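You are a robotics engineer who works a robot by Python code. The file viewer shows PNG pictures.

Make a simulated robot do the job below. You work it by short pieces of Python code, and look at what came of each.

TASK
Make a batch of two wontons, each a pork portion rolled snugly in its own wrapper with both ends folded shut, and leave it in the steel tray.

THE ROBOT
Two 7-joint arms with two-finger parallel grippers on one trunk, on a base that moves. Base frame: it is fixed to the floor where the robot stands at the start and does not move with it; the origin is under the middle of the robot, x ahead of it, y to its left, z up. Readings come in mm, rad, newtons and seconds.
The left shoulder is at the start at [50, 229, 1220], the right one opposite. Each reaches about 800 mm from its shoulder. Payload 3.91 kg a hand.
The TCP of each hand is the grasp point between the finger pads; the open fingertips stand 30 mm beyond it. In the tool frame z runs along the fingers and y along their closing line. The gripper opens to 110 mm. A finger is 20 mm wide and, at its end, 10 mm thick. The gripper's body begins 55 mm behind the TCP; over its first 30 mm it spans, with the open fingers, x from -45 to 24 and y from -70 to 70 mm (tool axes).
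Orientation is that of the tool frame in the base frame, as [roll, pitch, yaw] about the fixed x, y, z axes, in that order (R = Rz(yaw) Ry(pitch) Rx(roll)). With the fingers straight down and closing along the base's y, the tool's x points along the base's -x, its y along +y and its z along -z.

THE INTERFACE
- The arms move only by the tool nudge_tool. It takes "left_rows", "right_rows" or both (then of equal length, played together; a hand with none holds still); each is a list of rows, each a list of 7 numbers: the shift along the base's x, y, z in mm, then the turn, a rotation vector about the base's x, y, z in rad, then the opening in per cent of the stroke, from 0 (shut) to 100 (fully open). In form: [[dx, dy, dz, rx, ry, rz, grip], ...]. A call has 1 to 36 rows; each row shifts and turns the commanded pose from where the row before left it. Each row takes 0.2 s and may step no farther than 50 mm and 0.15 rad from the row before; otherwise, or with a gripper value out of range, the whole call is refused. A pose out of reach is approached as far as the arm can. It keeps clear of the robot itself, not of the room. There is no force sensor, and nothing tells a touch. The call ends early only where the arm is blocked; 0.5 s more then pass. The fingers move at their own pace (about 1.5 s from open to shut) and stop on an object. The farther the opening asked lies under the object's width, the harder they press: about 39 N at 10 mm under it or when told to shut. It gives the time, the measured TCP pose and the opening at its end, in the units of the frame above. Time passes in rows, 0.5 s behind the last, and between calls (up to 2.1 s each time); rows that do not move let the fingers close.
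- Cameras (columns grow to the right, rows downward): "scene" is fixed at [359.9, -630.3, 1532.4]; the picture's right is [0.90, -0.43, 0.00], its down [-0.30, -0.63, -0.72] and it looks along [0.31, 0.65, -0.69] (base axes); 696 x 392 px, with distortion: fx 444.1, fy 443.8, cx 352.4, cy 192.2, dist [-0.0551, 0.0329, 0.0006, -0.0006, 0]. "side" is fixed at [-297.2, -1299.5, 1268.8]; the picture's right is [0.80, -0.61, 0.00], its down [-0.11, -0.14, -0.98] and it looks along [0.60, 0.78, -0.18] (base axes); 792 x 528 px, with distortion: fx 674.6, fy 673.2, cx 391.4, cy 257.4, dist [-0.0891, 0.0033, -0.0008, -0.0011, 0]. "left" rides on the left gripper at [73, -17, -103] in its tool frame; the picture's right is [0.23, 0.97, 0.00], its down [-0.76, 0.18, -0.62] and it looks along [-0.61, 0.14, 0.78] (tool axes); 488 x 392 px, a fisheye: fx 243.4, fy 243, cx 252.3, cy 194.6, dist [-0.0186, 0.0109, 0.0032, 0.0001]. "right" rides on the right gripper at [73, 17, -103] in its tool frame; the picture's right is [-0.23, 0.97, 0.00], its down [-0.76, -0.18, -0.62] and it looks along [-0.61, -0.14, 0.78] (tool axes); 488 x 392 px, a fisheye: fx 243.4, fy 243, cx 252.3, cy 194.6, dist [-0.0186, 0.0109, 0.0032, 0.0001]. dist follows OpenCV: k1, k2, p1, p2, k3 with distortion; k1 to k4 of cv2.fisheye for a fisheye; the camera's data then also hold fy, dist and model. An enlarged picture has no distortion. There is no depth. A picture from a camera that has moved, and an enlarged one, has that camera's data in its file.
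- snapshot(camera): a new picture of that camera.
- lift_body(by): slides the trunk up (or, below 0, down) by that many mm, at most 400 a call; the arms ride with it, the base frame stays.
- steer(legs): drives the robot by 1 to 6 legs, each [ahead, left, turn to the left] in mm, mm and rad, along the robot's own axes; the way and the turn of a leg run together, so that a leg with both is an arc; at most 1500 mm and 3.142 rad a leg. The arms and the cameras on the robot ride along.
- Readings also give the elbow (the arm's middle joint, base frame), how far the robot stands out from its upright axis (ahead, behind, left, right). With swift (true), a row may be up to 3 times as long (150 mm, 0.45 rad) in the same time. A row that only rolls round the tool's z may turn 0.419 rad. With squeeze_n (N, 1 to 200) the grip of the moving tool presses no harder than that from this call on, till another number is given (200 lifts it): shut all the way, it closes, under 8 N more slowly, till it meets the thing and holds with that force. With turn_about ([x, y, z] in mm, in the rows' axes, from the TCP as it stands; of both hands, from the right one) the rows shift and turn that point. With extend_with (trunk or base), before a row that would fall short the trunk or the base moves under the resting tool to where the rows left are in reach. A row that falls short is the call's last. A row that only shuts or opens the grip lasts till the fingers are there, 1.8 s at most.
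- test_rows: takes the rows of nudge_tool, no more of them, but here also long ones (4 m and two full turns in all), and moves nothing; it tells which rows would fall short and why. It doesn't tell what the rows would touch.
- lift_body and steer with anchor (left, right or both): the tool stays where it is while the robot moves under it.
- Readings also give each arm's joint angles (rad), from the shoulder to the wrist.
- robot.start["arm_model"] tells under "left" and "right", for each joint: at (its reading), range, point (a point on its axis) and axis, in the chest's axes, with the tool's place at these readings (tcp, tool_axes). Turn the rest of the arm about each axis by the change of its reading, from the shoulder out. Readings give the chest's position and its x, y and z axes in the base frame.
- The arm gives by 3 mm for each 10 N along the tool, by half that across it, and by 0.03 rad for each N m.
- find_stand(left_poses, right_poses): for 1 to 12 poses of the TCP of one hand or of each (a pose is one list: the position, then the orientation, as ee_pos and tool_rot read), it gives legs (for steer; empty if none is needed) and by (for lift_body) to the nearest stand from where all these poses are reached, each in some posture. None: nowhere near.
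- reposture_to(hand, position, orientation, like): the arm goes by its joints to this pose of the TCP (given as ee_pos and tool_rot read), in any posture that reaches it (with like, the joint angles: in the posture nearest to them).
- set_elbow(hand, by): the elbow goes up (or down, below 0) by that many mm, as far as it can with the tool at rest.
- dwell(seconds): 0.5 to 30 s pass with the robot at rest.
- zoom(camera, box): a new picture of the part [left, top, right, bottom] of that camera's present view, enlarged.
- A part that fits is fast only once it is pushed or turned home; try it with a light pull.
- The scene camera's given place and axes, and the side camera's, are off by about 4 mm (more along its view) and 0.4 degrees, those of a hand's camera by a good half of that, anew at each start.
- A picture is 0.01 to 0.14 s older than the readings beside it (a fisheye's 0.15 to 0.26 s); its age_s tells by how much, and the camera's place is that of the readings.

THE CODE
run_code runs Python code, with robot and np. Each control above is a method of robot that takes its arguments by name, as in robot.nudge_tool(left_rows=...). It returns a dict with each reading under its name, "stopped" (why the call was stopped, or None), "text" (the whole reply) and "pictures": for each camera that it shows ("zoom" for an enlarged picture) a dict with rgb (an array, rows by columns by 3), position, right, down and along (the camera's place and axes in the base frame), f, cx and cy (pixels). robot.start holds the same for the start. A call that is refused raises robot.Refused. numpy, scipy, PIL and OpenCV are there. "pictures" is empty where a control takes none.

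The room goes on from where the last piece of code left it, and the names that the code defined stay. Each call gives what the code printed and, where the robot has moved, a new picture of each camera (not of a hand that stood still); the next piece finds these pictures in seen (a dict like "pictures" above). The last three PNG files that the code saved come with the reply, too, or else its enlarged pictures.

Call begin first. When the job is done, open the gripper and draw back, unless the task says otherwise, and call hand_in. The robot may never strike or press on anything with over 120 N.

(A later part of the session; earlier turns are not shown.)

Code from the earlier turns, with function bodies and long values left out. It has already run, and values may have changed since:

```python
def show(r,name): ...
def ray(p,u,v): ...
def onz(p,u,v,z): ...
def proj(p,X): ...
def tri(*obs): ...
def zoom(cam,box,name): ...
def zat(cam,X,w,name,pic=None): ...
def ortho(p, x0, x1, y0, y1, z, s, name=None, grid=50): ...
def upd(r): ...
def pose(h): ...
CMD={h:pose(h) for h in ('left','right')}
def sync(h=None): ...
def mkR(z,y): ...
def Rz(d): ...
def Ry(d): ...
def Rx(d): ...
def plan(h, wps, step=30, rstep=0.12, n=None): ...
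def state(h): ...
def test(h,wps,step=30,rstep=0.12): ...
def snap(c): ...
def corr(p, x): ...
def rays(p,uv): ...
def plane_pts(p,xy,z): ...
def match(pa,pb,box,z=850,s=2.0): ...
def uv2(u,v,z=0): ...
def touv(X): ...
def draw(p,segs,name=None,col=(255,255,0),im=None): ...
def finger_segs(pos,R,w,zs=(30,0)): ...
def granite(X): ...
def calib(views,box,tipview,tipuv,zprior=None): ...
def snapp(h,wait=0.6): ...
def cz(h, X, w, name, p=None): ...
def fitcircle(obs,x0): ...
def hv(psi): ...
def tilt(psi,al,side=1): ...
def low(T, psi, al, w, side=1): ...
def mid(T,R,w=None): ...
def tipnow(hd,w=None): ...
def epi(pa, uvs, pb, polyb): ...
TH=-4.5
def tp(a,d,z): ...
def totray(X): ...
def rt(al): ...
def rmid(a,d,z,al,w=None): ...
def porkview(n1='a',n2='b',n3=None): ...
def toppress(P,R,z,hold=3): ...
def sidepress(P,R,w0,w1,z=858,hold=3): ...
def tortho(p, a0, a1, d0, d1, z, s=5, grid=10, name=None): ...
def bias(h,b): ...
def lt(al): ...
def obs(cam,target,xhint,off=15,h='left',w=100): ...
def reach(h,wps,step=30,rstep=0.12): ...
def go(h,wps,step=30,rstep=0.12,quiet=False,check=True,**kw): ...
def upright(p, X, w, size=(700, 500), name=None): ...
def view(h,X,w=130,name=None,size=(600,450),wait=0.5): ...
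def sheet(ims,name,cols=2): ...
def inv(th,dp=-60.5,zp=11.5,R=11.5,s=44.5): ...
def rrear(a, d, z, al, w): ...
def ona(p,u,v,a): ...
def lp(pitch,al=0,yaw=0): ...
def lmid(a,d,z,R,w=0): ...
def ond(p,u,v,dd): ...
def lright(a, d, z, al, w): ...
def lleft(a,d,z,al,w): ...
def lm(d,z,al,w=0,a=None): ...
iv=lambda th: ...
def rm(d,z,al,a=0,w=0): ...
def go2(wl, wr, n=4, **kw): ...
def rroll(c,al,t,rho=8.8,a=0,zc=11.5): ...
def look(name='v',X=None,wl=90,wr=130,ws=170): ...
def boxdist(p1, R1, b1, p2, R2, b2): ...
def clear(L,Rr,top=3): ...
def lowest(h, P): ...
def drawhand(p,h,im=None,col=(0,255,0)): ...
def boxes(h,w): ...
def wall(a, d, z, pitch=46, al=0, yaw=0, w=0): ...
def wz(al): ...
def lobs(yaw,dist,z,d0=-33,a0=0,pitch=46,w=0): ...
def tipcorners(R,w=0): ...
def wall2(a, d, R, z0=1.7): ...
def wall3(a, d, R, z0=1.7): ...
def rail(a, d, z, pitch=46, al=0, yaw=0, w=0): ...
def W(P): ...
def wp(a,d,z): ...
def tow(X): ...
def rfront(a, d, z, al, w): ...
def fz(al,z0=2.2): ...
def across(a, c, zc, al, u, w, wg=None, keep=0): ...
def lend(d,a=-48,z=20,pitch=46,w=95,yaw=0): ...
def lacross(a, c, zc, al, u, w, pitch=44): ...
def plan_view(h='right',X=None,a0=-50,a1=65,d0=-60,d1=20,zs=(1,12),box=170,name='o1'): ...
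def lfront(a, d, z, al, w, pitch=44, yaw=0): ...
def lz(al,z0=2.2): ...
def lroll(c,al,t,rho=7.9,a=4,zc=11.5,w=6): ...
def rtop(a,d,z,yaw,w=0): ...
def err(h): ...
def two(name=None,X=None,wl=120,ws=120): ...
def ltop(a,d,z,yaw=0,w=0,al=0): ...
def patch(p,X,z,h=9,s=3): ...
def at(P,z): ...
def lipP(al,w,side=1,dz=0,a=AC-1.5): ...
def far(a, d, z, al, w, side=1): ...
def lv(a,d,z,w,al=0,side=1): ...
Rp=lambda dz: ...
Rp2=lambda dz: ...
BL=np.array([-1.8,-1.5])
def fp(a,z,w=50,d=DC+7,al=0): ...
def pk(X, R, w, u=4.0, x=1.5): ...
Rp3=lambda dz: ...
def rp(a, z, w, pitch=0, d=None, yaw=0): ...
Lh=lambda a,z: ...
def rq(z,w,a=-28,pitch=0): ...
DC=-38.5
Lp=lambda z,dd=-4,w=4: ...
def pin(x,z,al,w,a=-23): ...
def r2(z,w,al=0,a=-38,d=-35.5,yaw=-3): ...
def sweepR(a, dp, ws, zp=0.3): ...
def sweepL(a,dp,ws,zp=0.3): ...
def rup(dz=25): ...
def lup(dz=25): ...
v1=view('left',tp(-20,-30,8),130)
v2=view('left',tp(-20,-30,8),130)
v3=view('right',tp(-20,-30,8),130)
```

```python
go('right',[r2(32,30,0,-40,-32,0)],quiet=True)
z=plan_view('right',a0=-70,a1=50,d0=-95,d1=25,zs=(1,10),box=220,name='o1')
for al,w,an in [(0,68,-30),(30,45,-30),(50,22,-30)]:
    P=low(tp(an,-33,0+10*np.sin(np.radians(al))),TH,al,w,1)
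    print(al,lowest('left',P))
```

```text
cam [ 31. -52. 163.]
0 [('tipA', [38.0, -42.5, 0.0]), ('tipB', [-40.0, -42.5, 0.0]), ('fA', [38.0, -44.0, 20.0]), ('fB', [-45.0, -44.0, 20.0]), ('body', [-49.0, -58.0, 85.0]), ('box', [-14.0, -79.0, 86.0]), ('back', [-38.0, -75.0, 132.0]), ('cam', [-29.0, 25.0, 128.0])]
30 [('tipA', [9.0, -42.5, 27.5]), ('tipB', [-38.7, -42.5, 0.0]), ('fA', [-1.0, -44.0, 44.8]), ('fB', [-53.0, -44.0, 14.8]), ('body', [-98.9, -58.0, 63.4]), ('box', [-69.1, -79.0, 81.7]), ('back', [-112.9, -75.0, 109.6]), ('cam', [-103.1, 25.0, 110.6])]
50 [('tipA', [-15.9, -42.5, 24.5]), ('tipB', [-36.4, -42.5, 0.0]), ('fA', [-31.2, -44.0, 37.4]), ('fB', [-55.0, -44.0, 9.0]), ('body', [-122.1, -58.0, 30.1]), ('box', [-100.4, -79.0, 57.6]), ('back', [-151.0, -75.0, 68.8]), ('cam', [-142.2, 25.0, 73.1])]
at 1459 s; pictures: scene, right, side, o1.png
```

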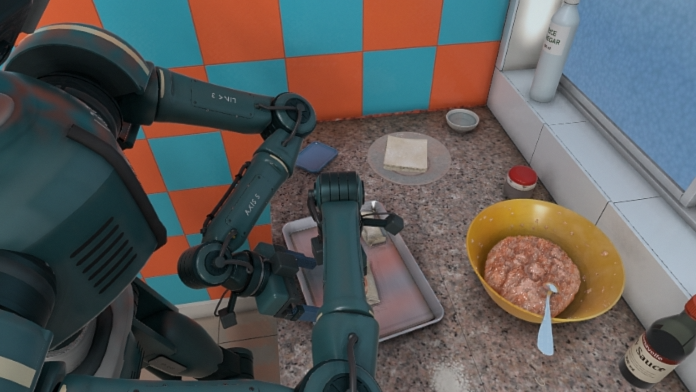

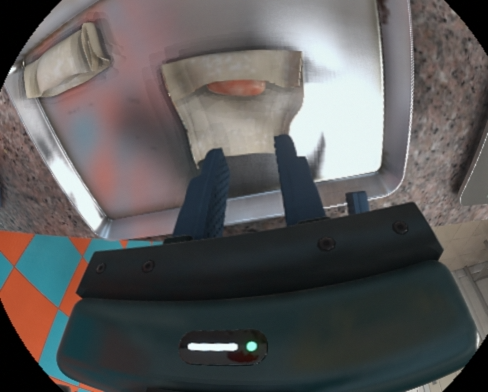

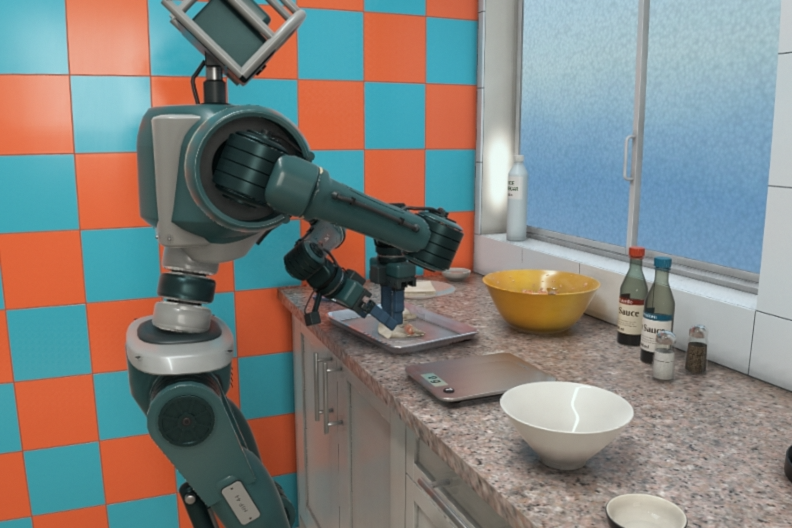

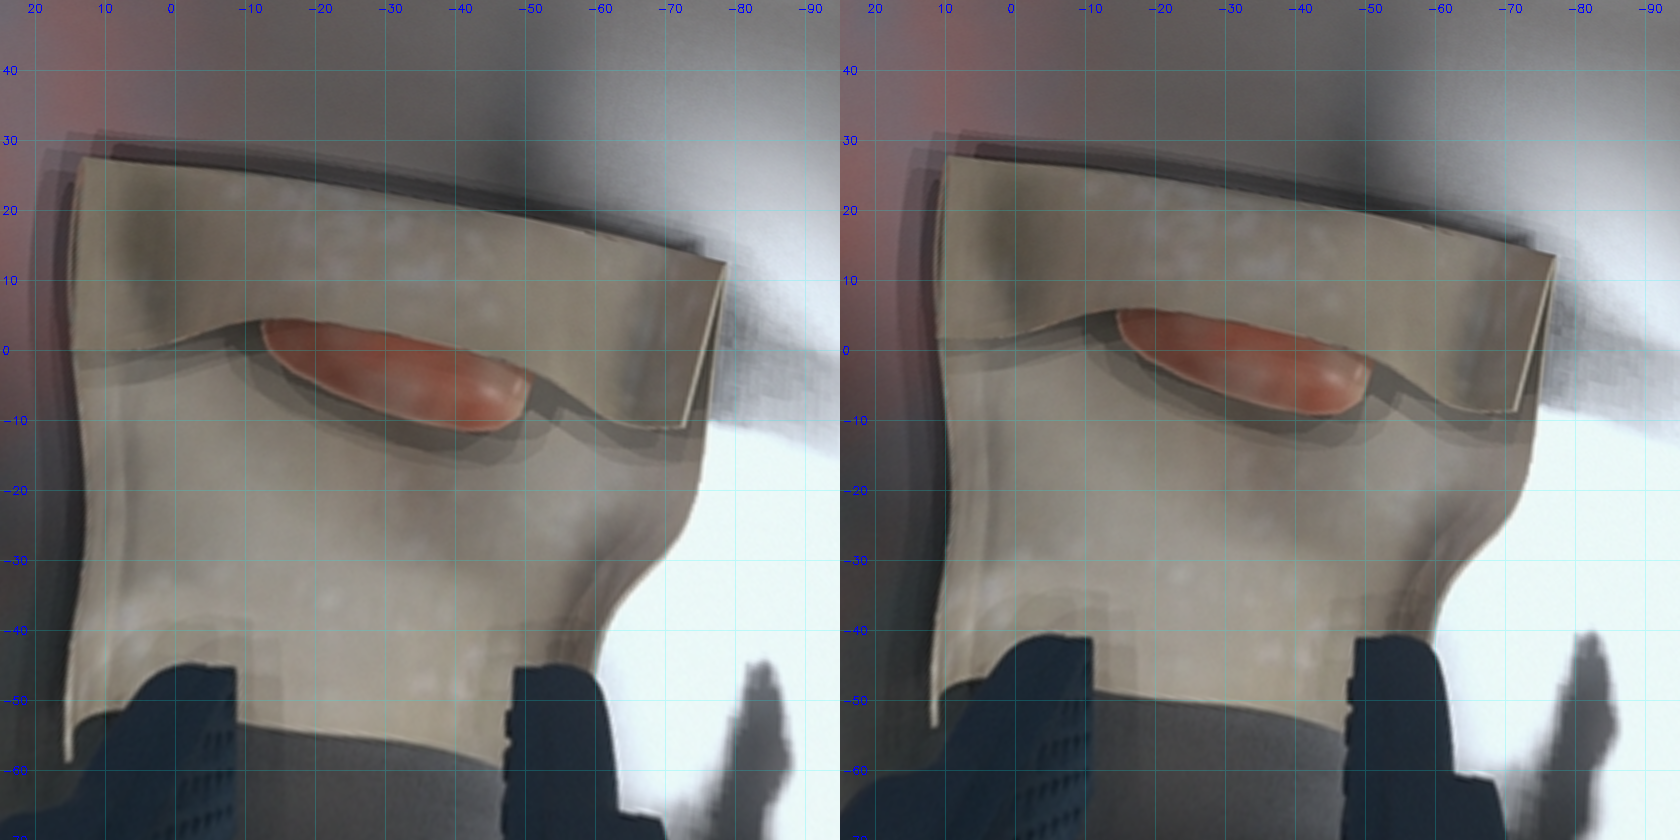

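```python
go('right',[r2(30,22,0,-35,-28.5,-8)],quiet=True)
go('right',[r2(5,22,0,-35,-28.5,-8)],step=7,quiet=True)
go('right',[r2(0.3,22,0,-35,-28.5,-8)],step=2,quiet=True)
go('right',[r2(0.3,22,0,-19,-36,0)],step=2,rstep=0.02,quiet=True)
rup(30)
z=plan_view('right',a0=-55,a1=65,d0=-95,d1=25,zs=(1,10),box=220,name='o1')
```

```text
cam [ 52. -56. 163.]
at 1467 s; pictures: scene, right, side, o1.png
```

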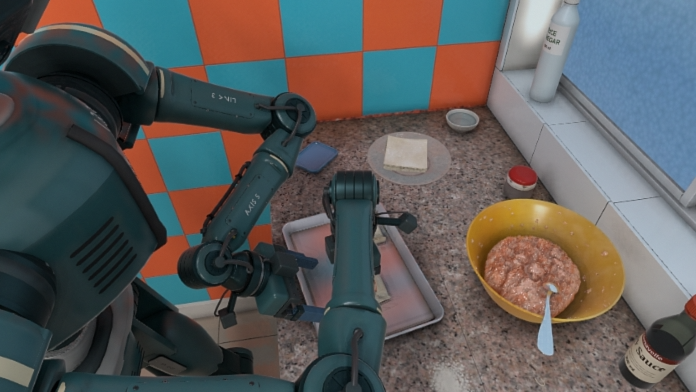

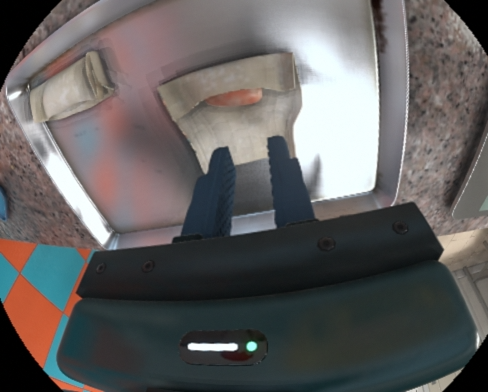

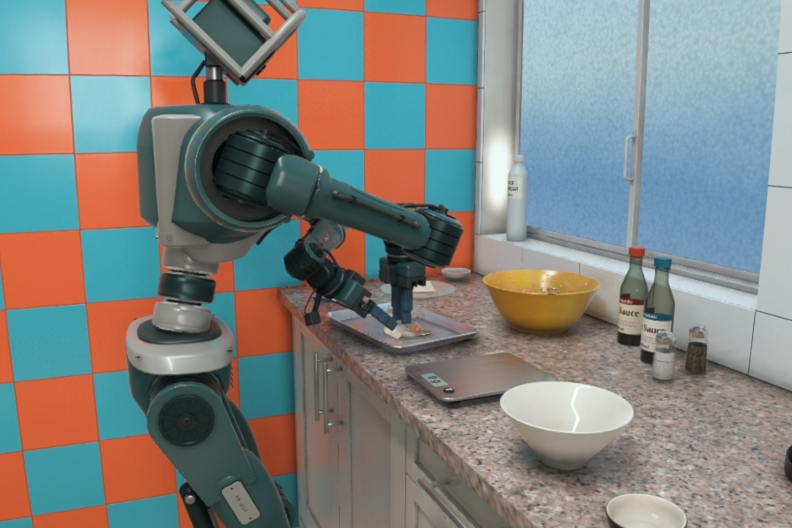

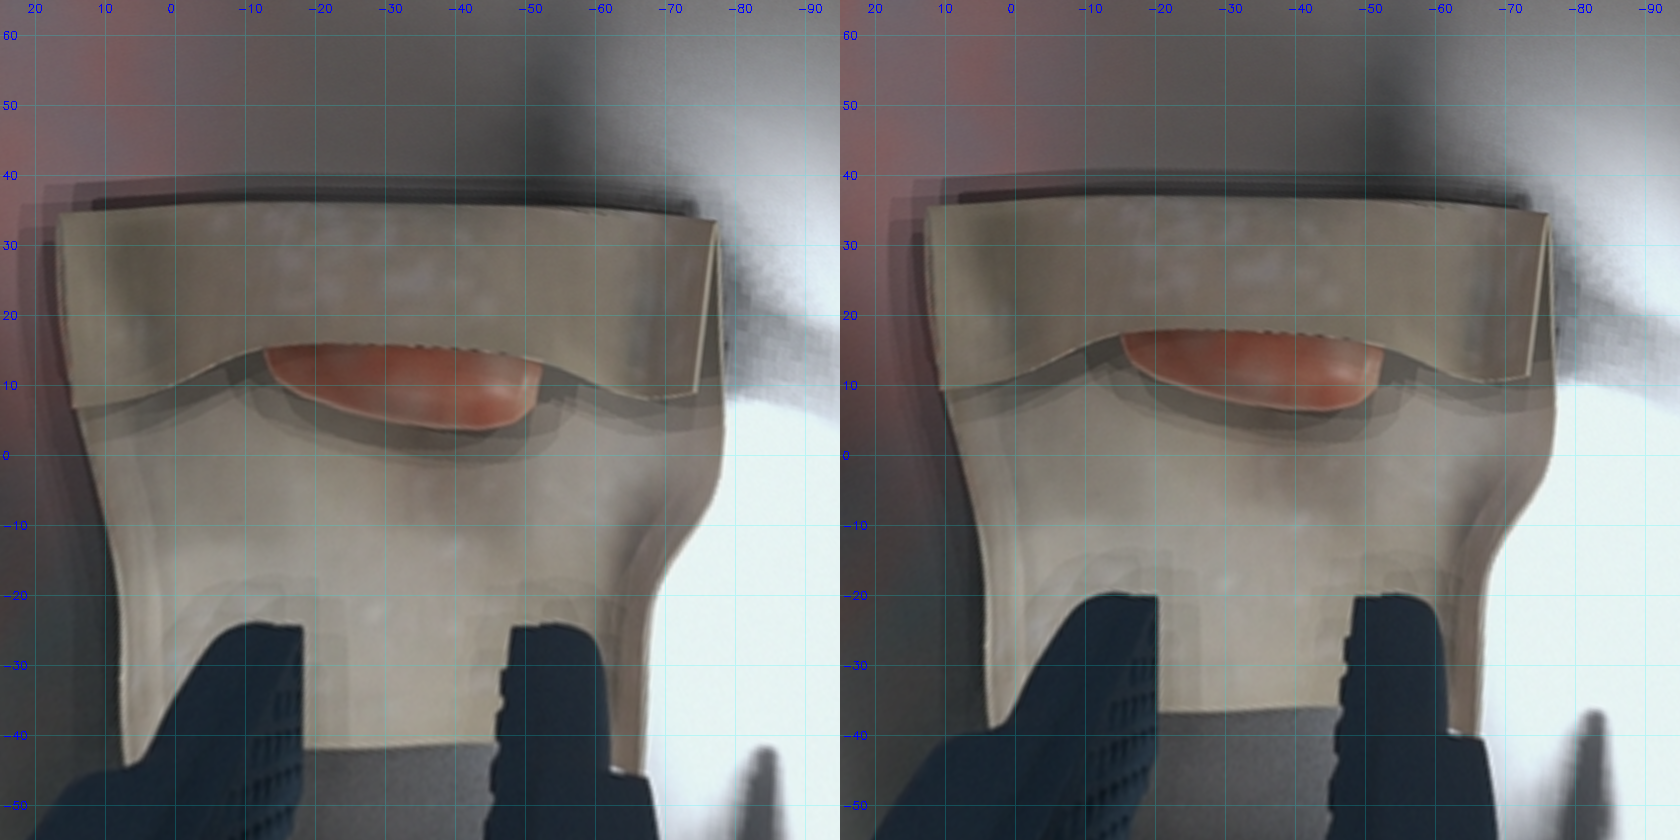

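```python
DC=-33
def wedge(Fa,Fz,Qa=-38,Qz=0.3,d=None):
    d=DC if d is None else d
    al=np.degrees(np.arctan2(Fz-Qz,Fa-Qa)); w=np.hypot(Fa-Qa,Fz-Qz)-10
    return far(Fa+BL[0],d,Fz+BL[1],al,w)
ROBS=rmid(20,-118,34,50,40)
for F in [(39,0.3),(28,15),(9,26),(-12,26)]:
    P=wedge(*F); print(F,round(P[2],1),clear(P,ROBS,1))
print(lowest('right',ROBS))
```

```text
(39, 0.3) 67.0 [(31.8, 'box', 'fB')]
(28, 15) 57.6 [(38.4, 'box', 'fB')]
(9, 26) 43.6 [(54.1, 'box', 'fB')]
(-12, 26) 26.6 [(54.7, 'fA', 'tipB')]
[('tipA', [10.5, -137.3, 11.0]), ('tipB', [10.5, -105.1, 49.3]), ('fA', [9.0, -155.8, 20.0]), ('fB', [9.0, -120.5, 62.2]), ('body', [-5.0, -217.2, 48.0]), ('box', [-26.0, -195.4, 75.5]), ('back', [-22.0, -246.1, 86.7]), ('cam', [78.0, -237.3, 91.0])]
at 1467 s; pictures: none, as the robot has not moved
```

```python
go('right',[rmid(-10,-60,60,10,40),rmid(20,-118,50,50,40)],quiet=True)
go('right',[ROBS],quiet=True)
P=wedge(40,0.3)
go('left',[rail(-84,-38.5,70,40,0,0,100)],quiet=True)
go('left',[(P[0]+[0,0,60],P[1],P[2])],quiet=True)
go('left',[(P[0]+[0,0,8],P[1],P[2])],step=10,quiet=True)
print([totray(t).round(1) for t in tipnow('left')])
v1=view('right',tp(5,-33,10),130); v2=view('left',tp(5,-33,10),130)
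sheet([v1,v2],'o2')
```

```text
[array([-28.5, -34.9,   7.6]), array([ 39.9, -34.5,   7. ])]
at 1477 s; pictures: scene, right, left, side, o2.png
```

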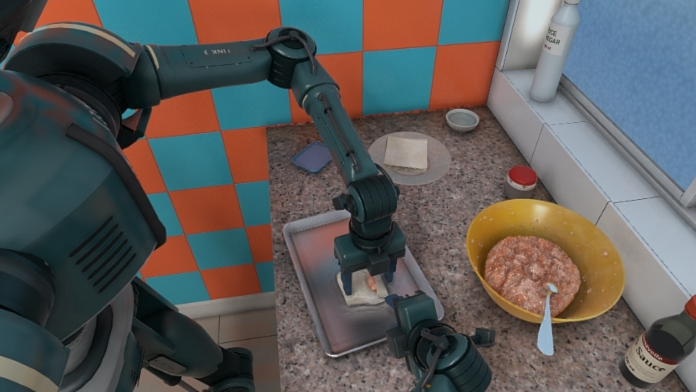

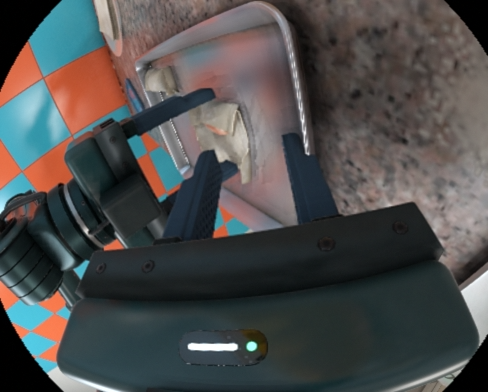

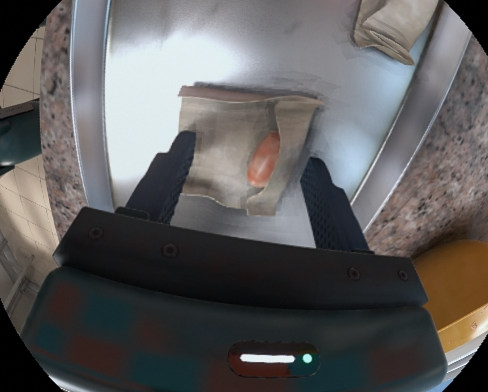

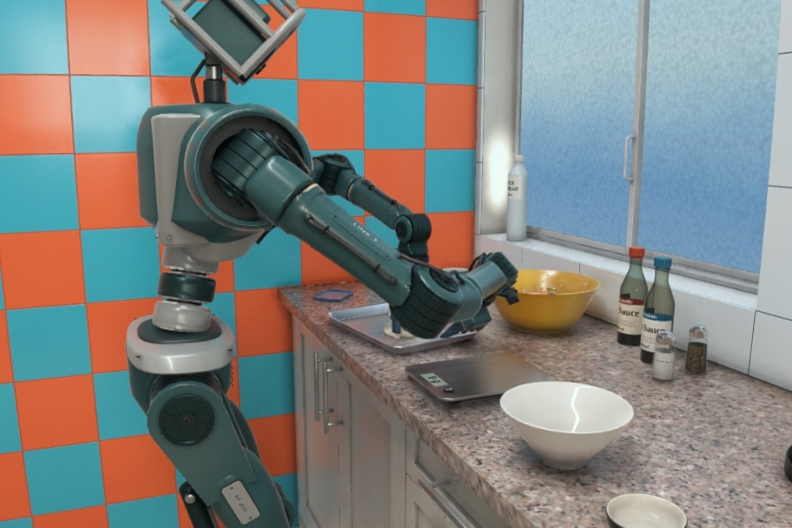

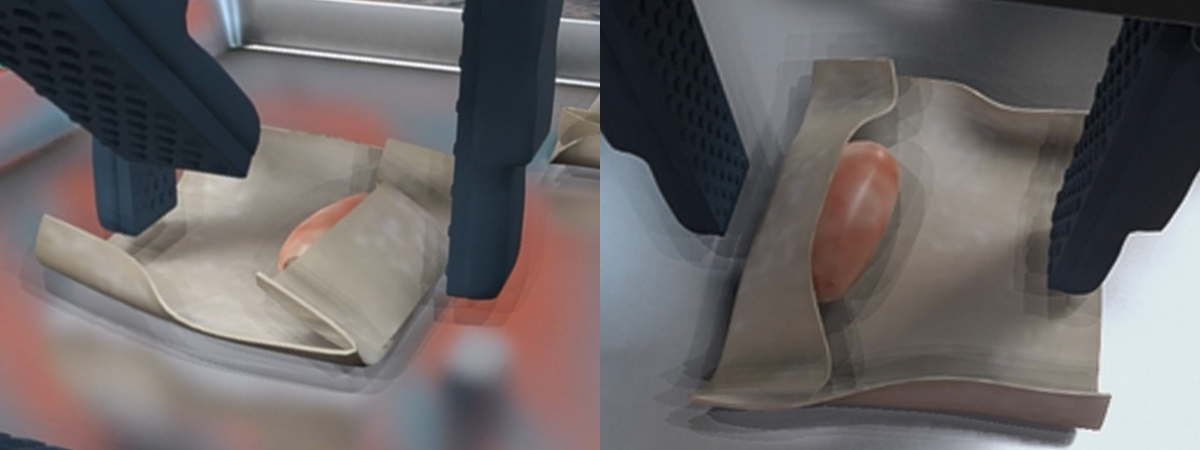

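```python
ROBS=rmid(-45,-122,36,52,6)
go('right',[ROBS],quiet=True)
BL=np.array([-1.7,-0.9]); DC=-32
go('left',[wedge(40,0.3)],step=2,quiet=True)
print([totray(t).round(1) for t in tipnow('left')])
go('left',[wedge(36.5,0.3)],step=2,quiet=True)
v0=view('right',tp(5,-33,12),120)
go('left',[wedge(33.2,4),wedge(29.3,12)],step=2,rstep=0.03,quiet=True)
print([totray(t).round(1) for t in tipnow('left')])
v1=view('right',tp(5,-33,12),120); v2=view('left',tp(5,-33,10),130)
sheet([v0,v1,v2],'o2')
```

```text
[array([-27.2, -32.3,   1.6]), array([ 41.2, -31.9,   1.2])]
[array([-27.6, -33.4,   2.5]), array([ 30. , -33.2,  12.1])]
at 1483 s; pictures: scene, right, left, side, o2.png
```

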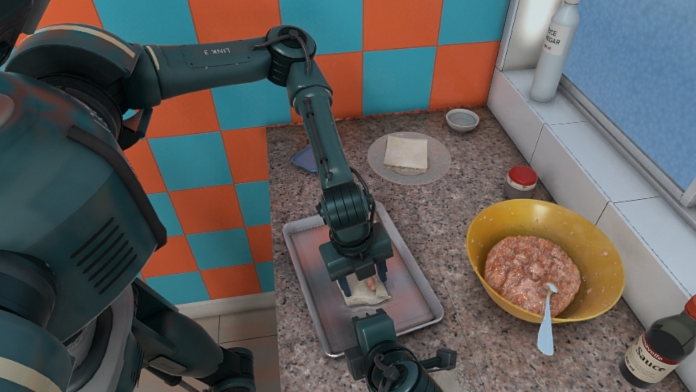

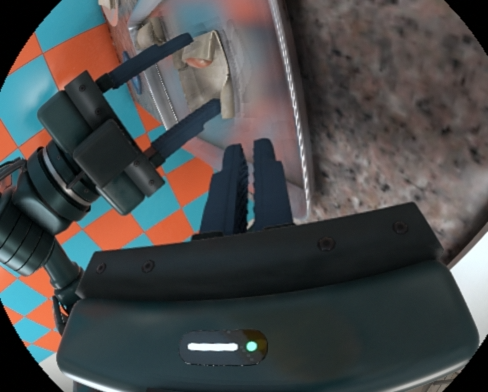

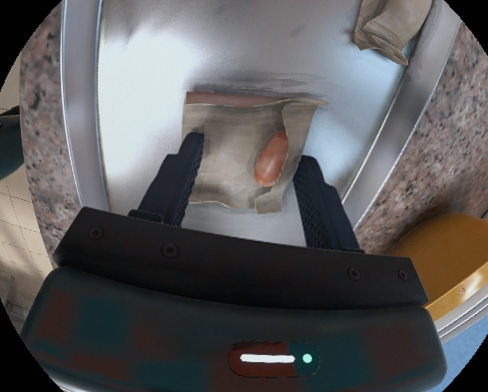

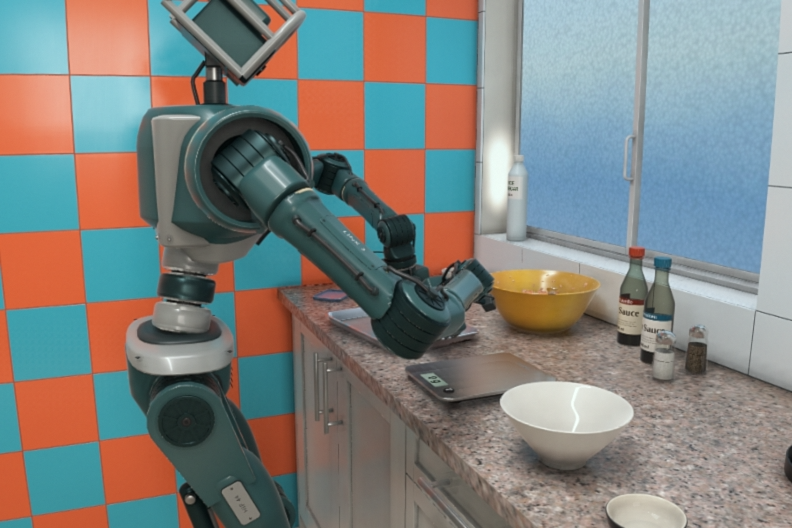

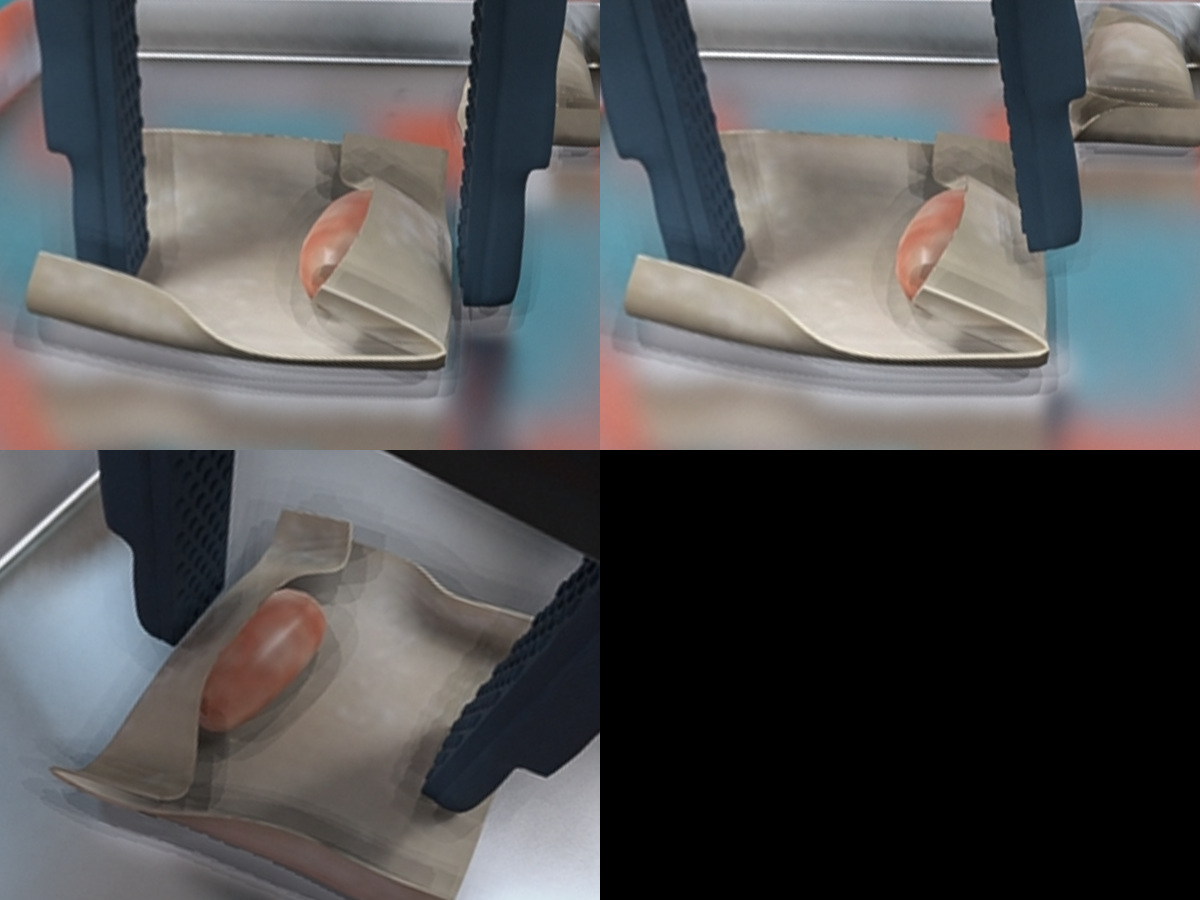

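```python
BL=np.array([-2.5,-1.3])
go('left',[wedge(39,8),wedge(39.5,-1.0)],step=2,rstep=0.03,quiet=True)
print([totray(t).round(1) for t in tipnow('left')])
go('left',[wedge(36.2,-1.0),wedge(33,-0.6)],step=1,quiet=True)
print([totray(t).round(1) for t in tipnow('left')])
v0=view('right',tp(5,-33,12),120)
go('left',[wedge(29.6,5)],step=1.5,rstep=0.02,quiet=True)
print([totray(t).round(1) for t in tipnow('left')])
v1=view('right',tp(5,-33,12),120); v2=view('left',tp(5,-33,10),130)
sheet([v0,v1,v2],'o2')
```

```text
[array([-28.3, -33.2,  -0.1]), array([ 38.7, -32.9,  -1.5])]
[array([-26.9, -33.5,   1.1]), array([ 34.5, -33.2,   0.1])]
[array([-27.4, -32.1,   2.8]), array([ 32.7, -31.8,   6.5])]
at 1489 s; pictures: scene, left, side, o2.png
```

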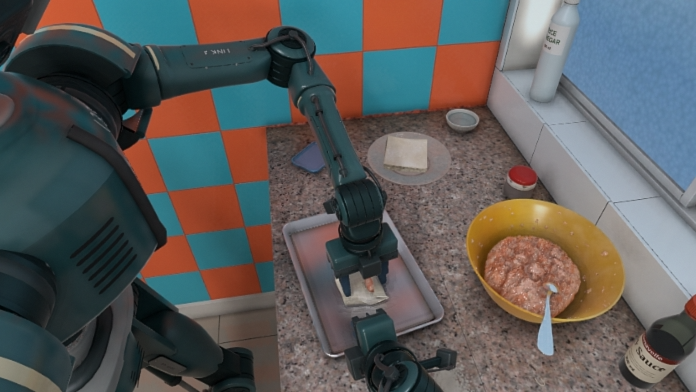

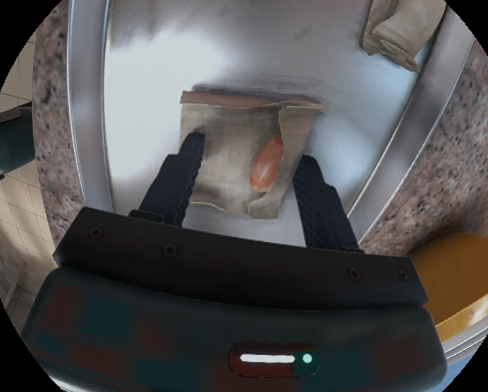

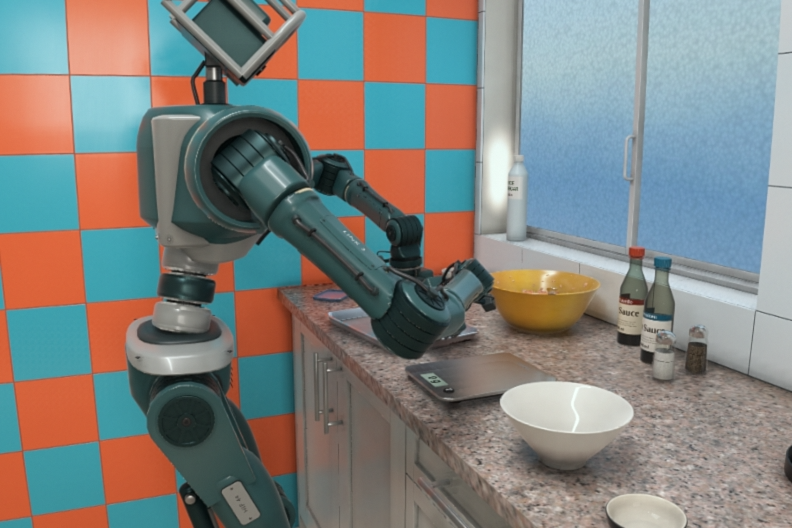

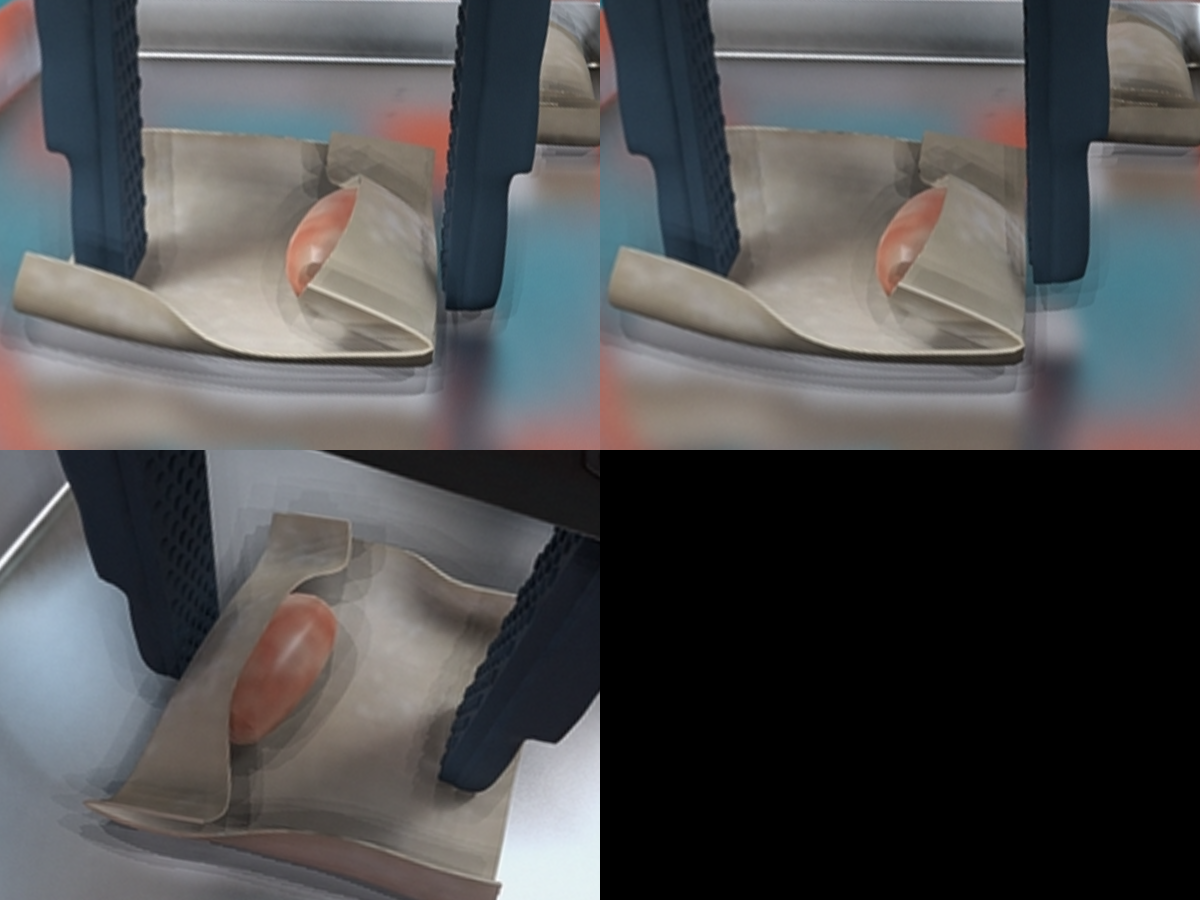

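```python
def wg(Fa,Fz,Qa=-40,pr=2.6,d=None):
    # nominal (Fa,Fz) with the pin's outer edge at z=0.8; all pressed down by pr
    P=wedge(Fa,Fz,Qa,0.8,d); return (P[0]-[0,0,pr],P[1],P[2])
def tn(h='left'): print([totray(t).round(1).tolist() for t in tipnow(h)])
go('left',[wg(35.5,7,pr=-3)],step=2,rstep=0.03,quiet=True)
go('left',[wg(35.5,0.7,pr=-3),wg(35.5,0.7)],step=2,rstep=0.03,quiet=True); tn()
go('left',[wg(32,0.7),wg(28.7,1.2)],step=1,quiet=True); tn()
v0=view('right',tp(5,-33,12),120)
go('left',[wg(25.2,6.5)],step=1.5,rstep=0.02,quiet=True); tn()
v1=view('right',tp(5,-33,12),120); v2=view('left',tp(5,-33,10),130)
sheet([v0,v1,v2],'o2')
```

```text
[[-30.4, -33.0, 1.2], [35.2, -32.7, 0.8]]
[[-29.4, -34.8, 0.9], [29.1, -34.4, 0.7]]
[[-30.3, -32.9, 1.8], [24.9, -32.5, 6.0]]
at 1496 s; pictures: scene, left, side, o2.png
```

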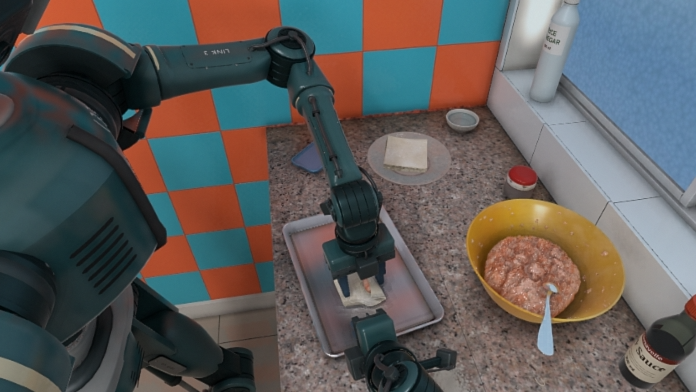

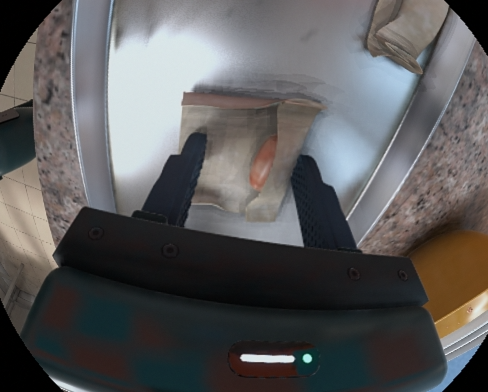

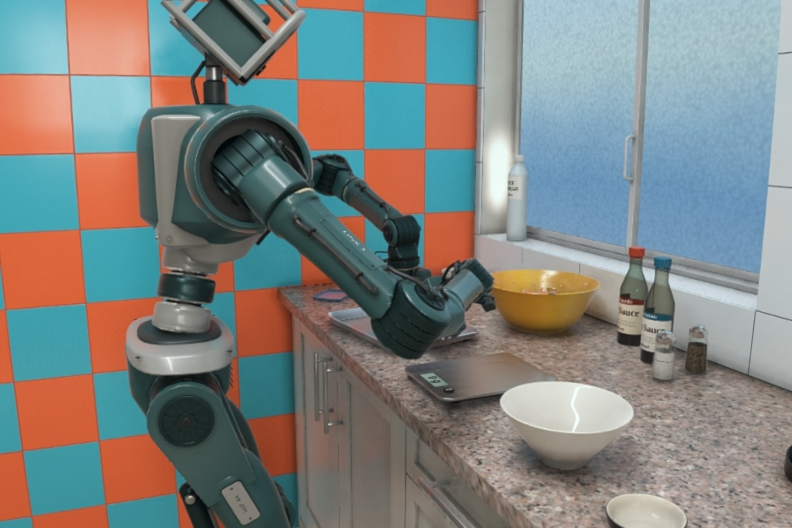

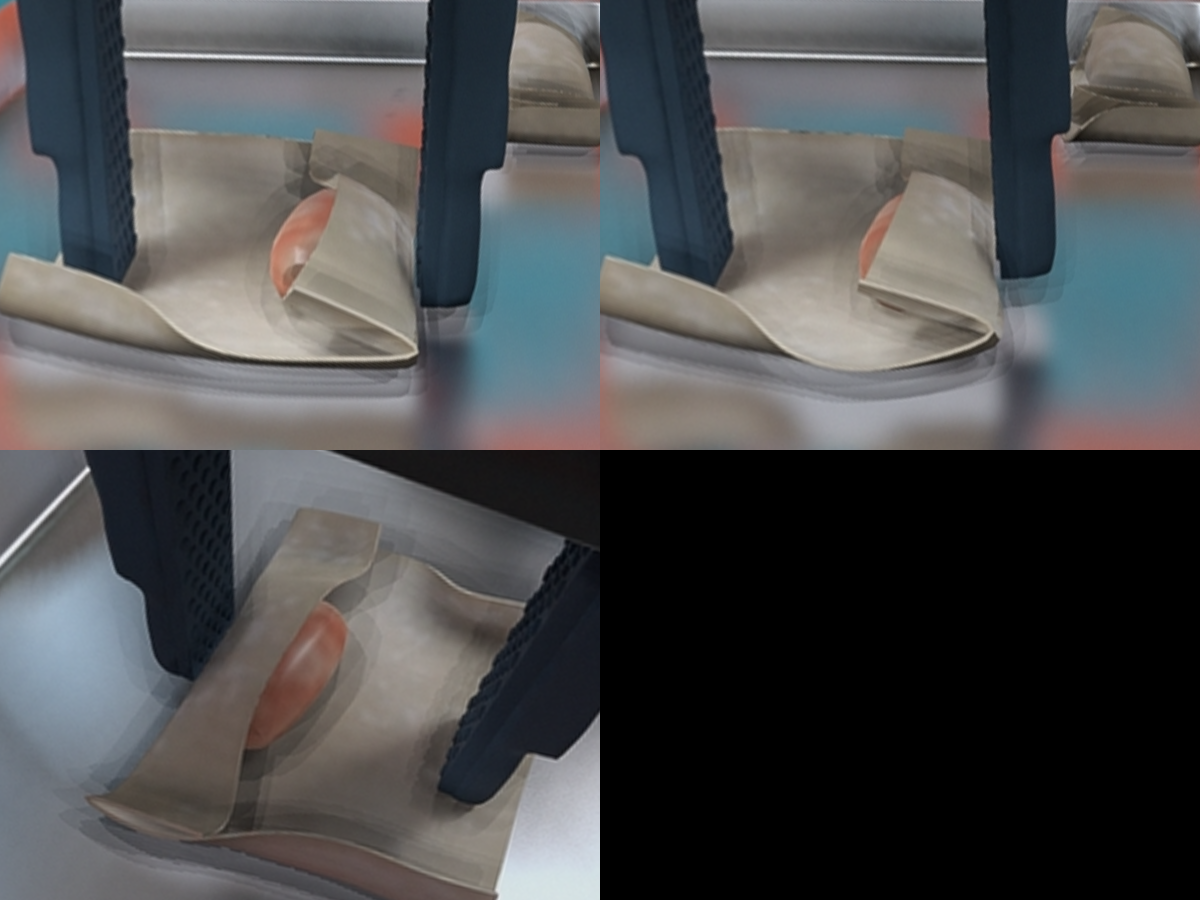

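```python
go('left',[wg(20.7,12.5),wg(15,18.5)],step=2,rstep=0.03,quiet=True); tn()
v0=view('right',tp(0,-33,12),120); v2=view('left',tp(0,-33,10),130)
go('left',[wg(8.5,23)],step=2,rstep=0.03,quiet=True); tn()
v1=view('right',tp(0,-33,12),120); v3=view('left',tp(0,-33,10),130)
sheet([v0,v1,v2,v3],'o2')
```

```text
[[-29.2, -33.4, 4.3], [16.2, -33.1, 18.6]]
[[-29.4, -33.1, 5.9], [9.8, -32.9, 23.7]]
at 1501 s; pictures: scene, left, side, o2.png
```

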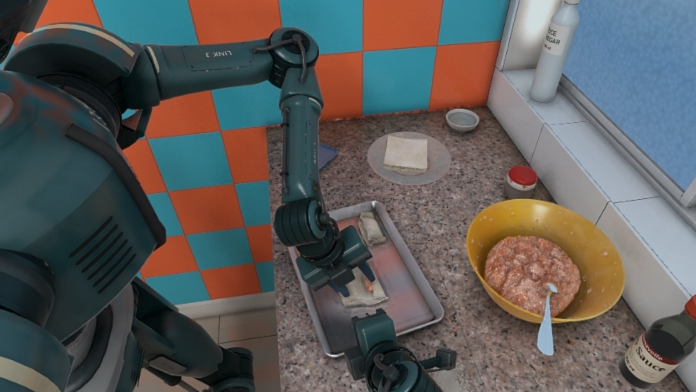

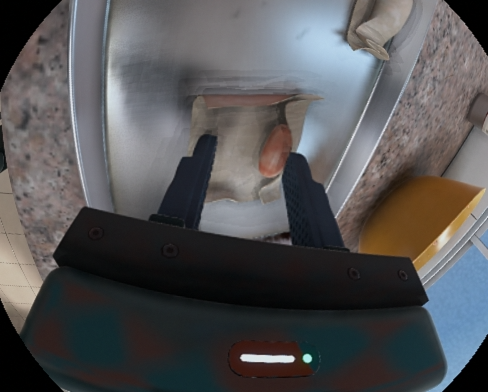

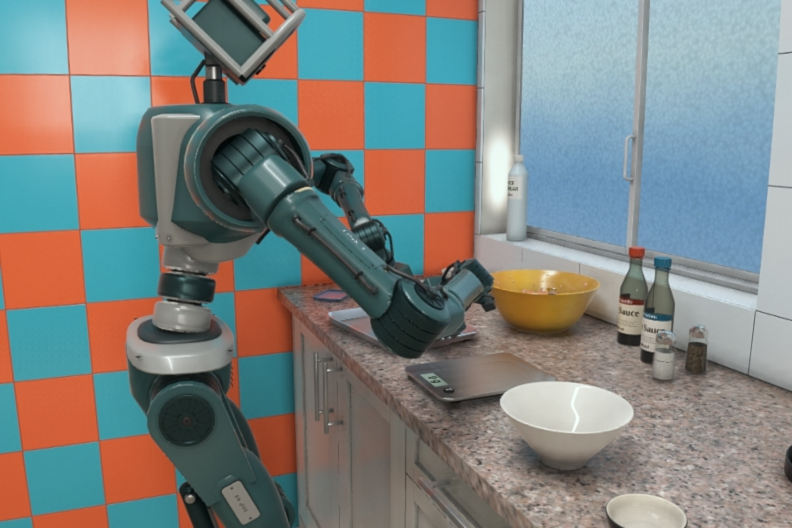

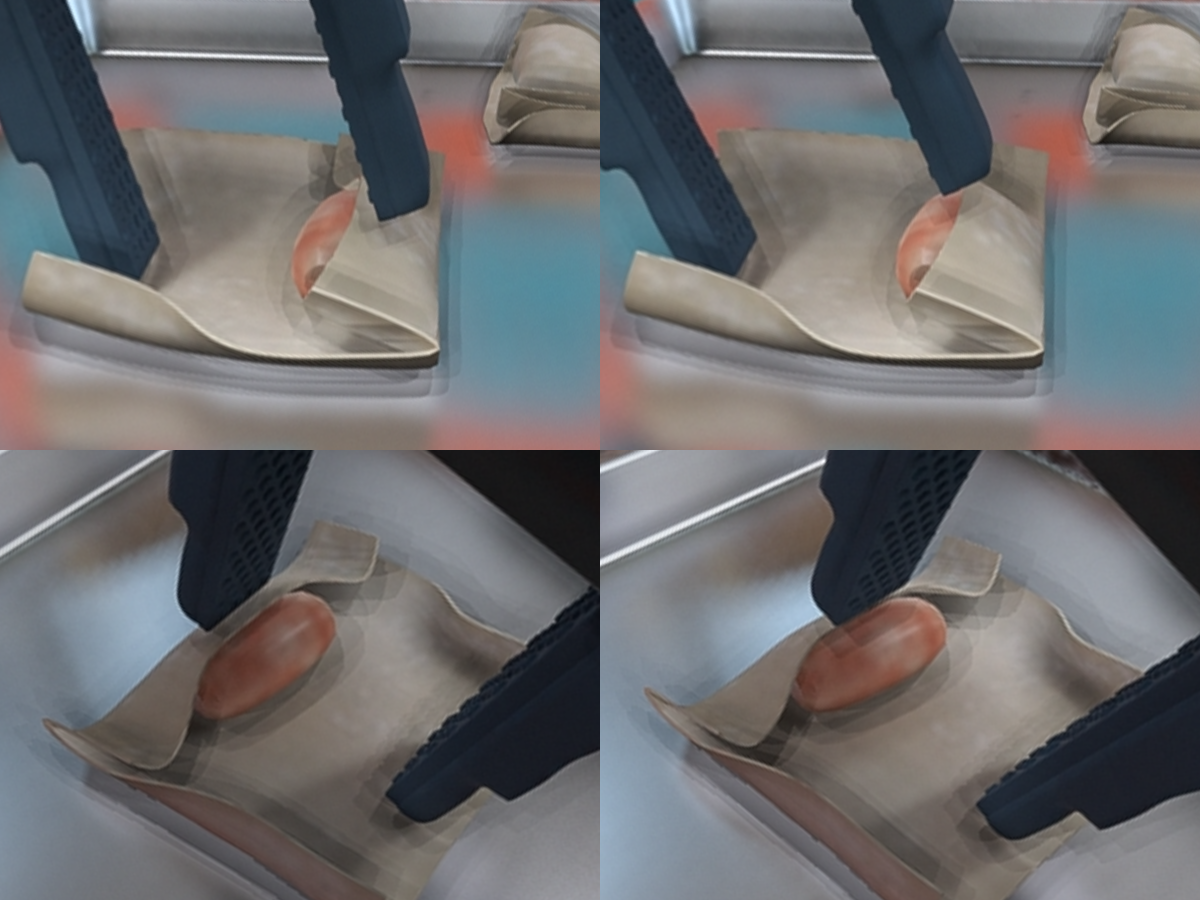

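```python
go('left',[wg(10,30,pr=-5)],step=3,rstep=0.03,quiet=True)
Qa=-36
go('left',[wg(30,24,Qa,pr=-5),wg(39,8,Qa,pr=-4),wg(39,0.7,Qa,pr=-3)],step=6,rstep=0.06,quiet=True)
go('left',[wg(39,0.7,Qa)],step=2,quiet=True); tn()
v0=view('right',tp(5,-33,12),120)
go('left',[wg(35.6,0.7,Qa),wg(32.2,1.0,Qa),wg(28.6,5.5,Qa)],step=1.5,rstep=0.02,quiet=True); tn()
v1=view('right',tp(5,-33,12),120)
go('left',[wg(24.7,9.5,Qa)],step=1.5,rstep=0.02,quiet=True); tn()
v2=view('right',tp(5,-33,12),120); v3=view('left',tp(5,-33,10),130)
sheet([v0,v1,v2,v3],'o2')
```

```text
[[-25.4, -33.9, 2.2], [39.8, -33.9, 1.6]]
[[-24.1, -32.5, 1.1], [30.2, -32.4, 4.6]]
[[-24.0, -33.1, 2.2], [26.9, -32.9, 9.2]]
at 1511 s; pictures: scene, left, side, o2.png
```

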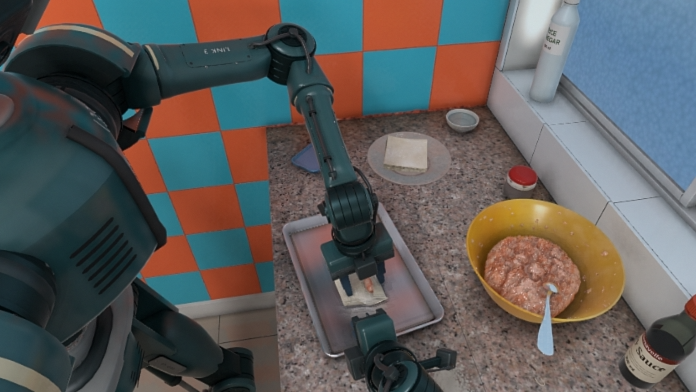

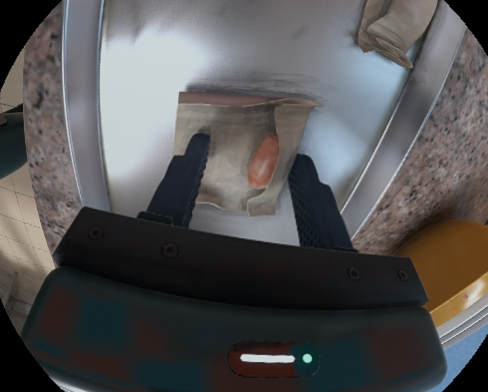

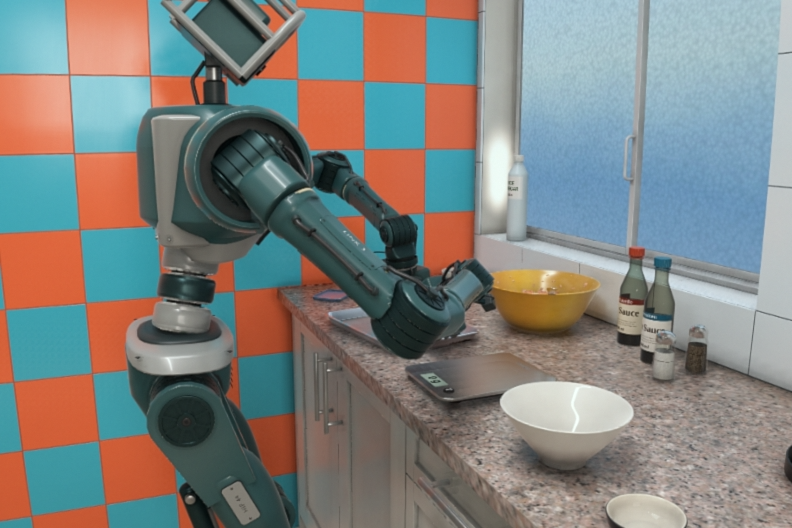

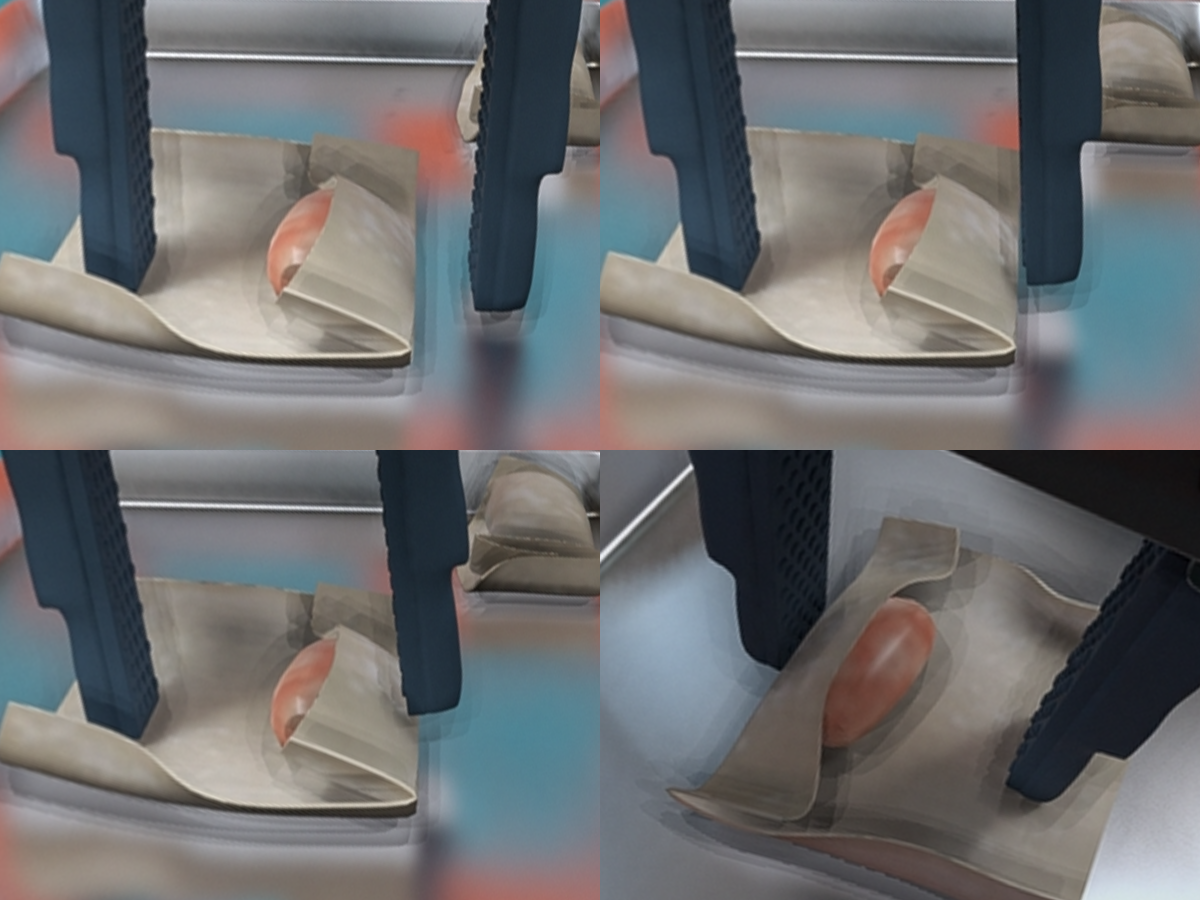

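```python
lup(10)
Qa=-40
go('left',[wg(34,0.7,Qa,pr=-6)],step=3,rstep=0.04,quiet=True)
go('left',[wg(34,0.7,Qa)],step=2,quiet=True); tn()
v0=view('right',tp(5,-33,12),120)
go('left',[wg(30.6,0.7,Qa),wg(27.2,1.0,Qa),wg(23.6,5.5,Qa)],step=1.5,rstep=0.02,quiet=True); tn()
v1=view('right',tp(5,-33,12),120)
go('left',[wg(19.7,9.5,Qa)],step=1.5,rstep=0.02,quiet=True); tn()
v2=view('right',tp(5,-33,12),120); v3=view('left',tp(5,-33,10),130)
sheet([v0,v1,v2,v3],'o2')
```

```text
[[-29.5, -30.6, 0.9], [34.0, -30.6, 0.5]]
[[-29.1, -32.8, 1.7], [24.9, -32.6, 5.2]]
[[-28.2, -32.3, 2.8], [21.9, -32.0, 9.8]]
at 1520 s; pictures: scene, left, side, o2.png
```

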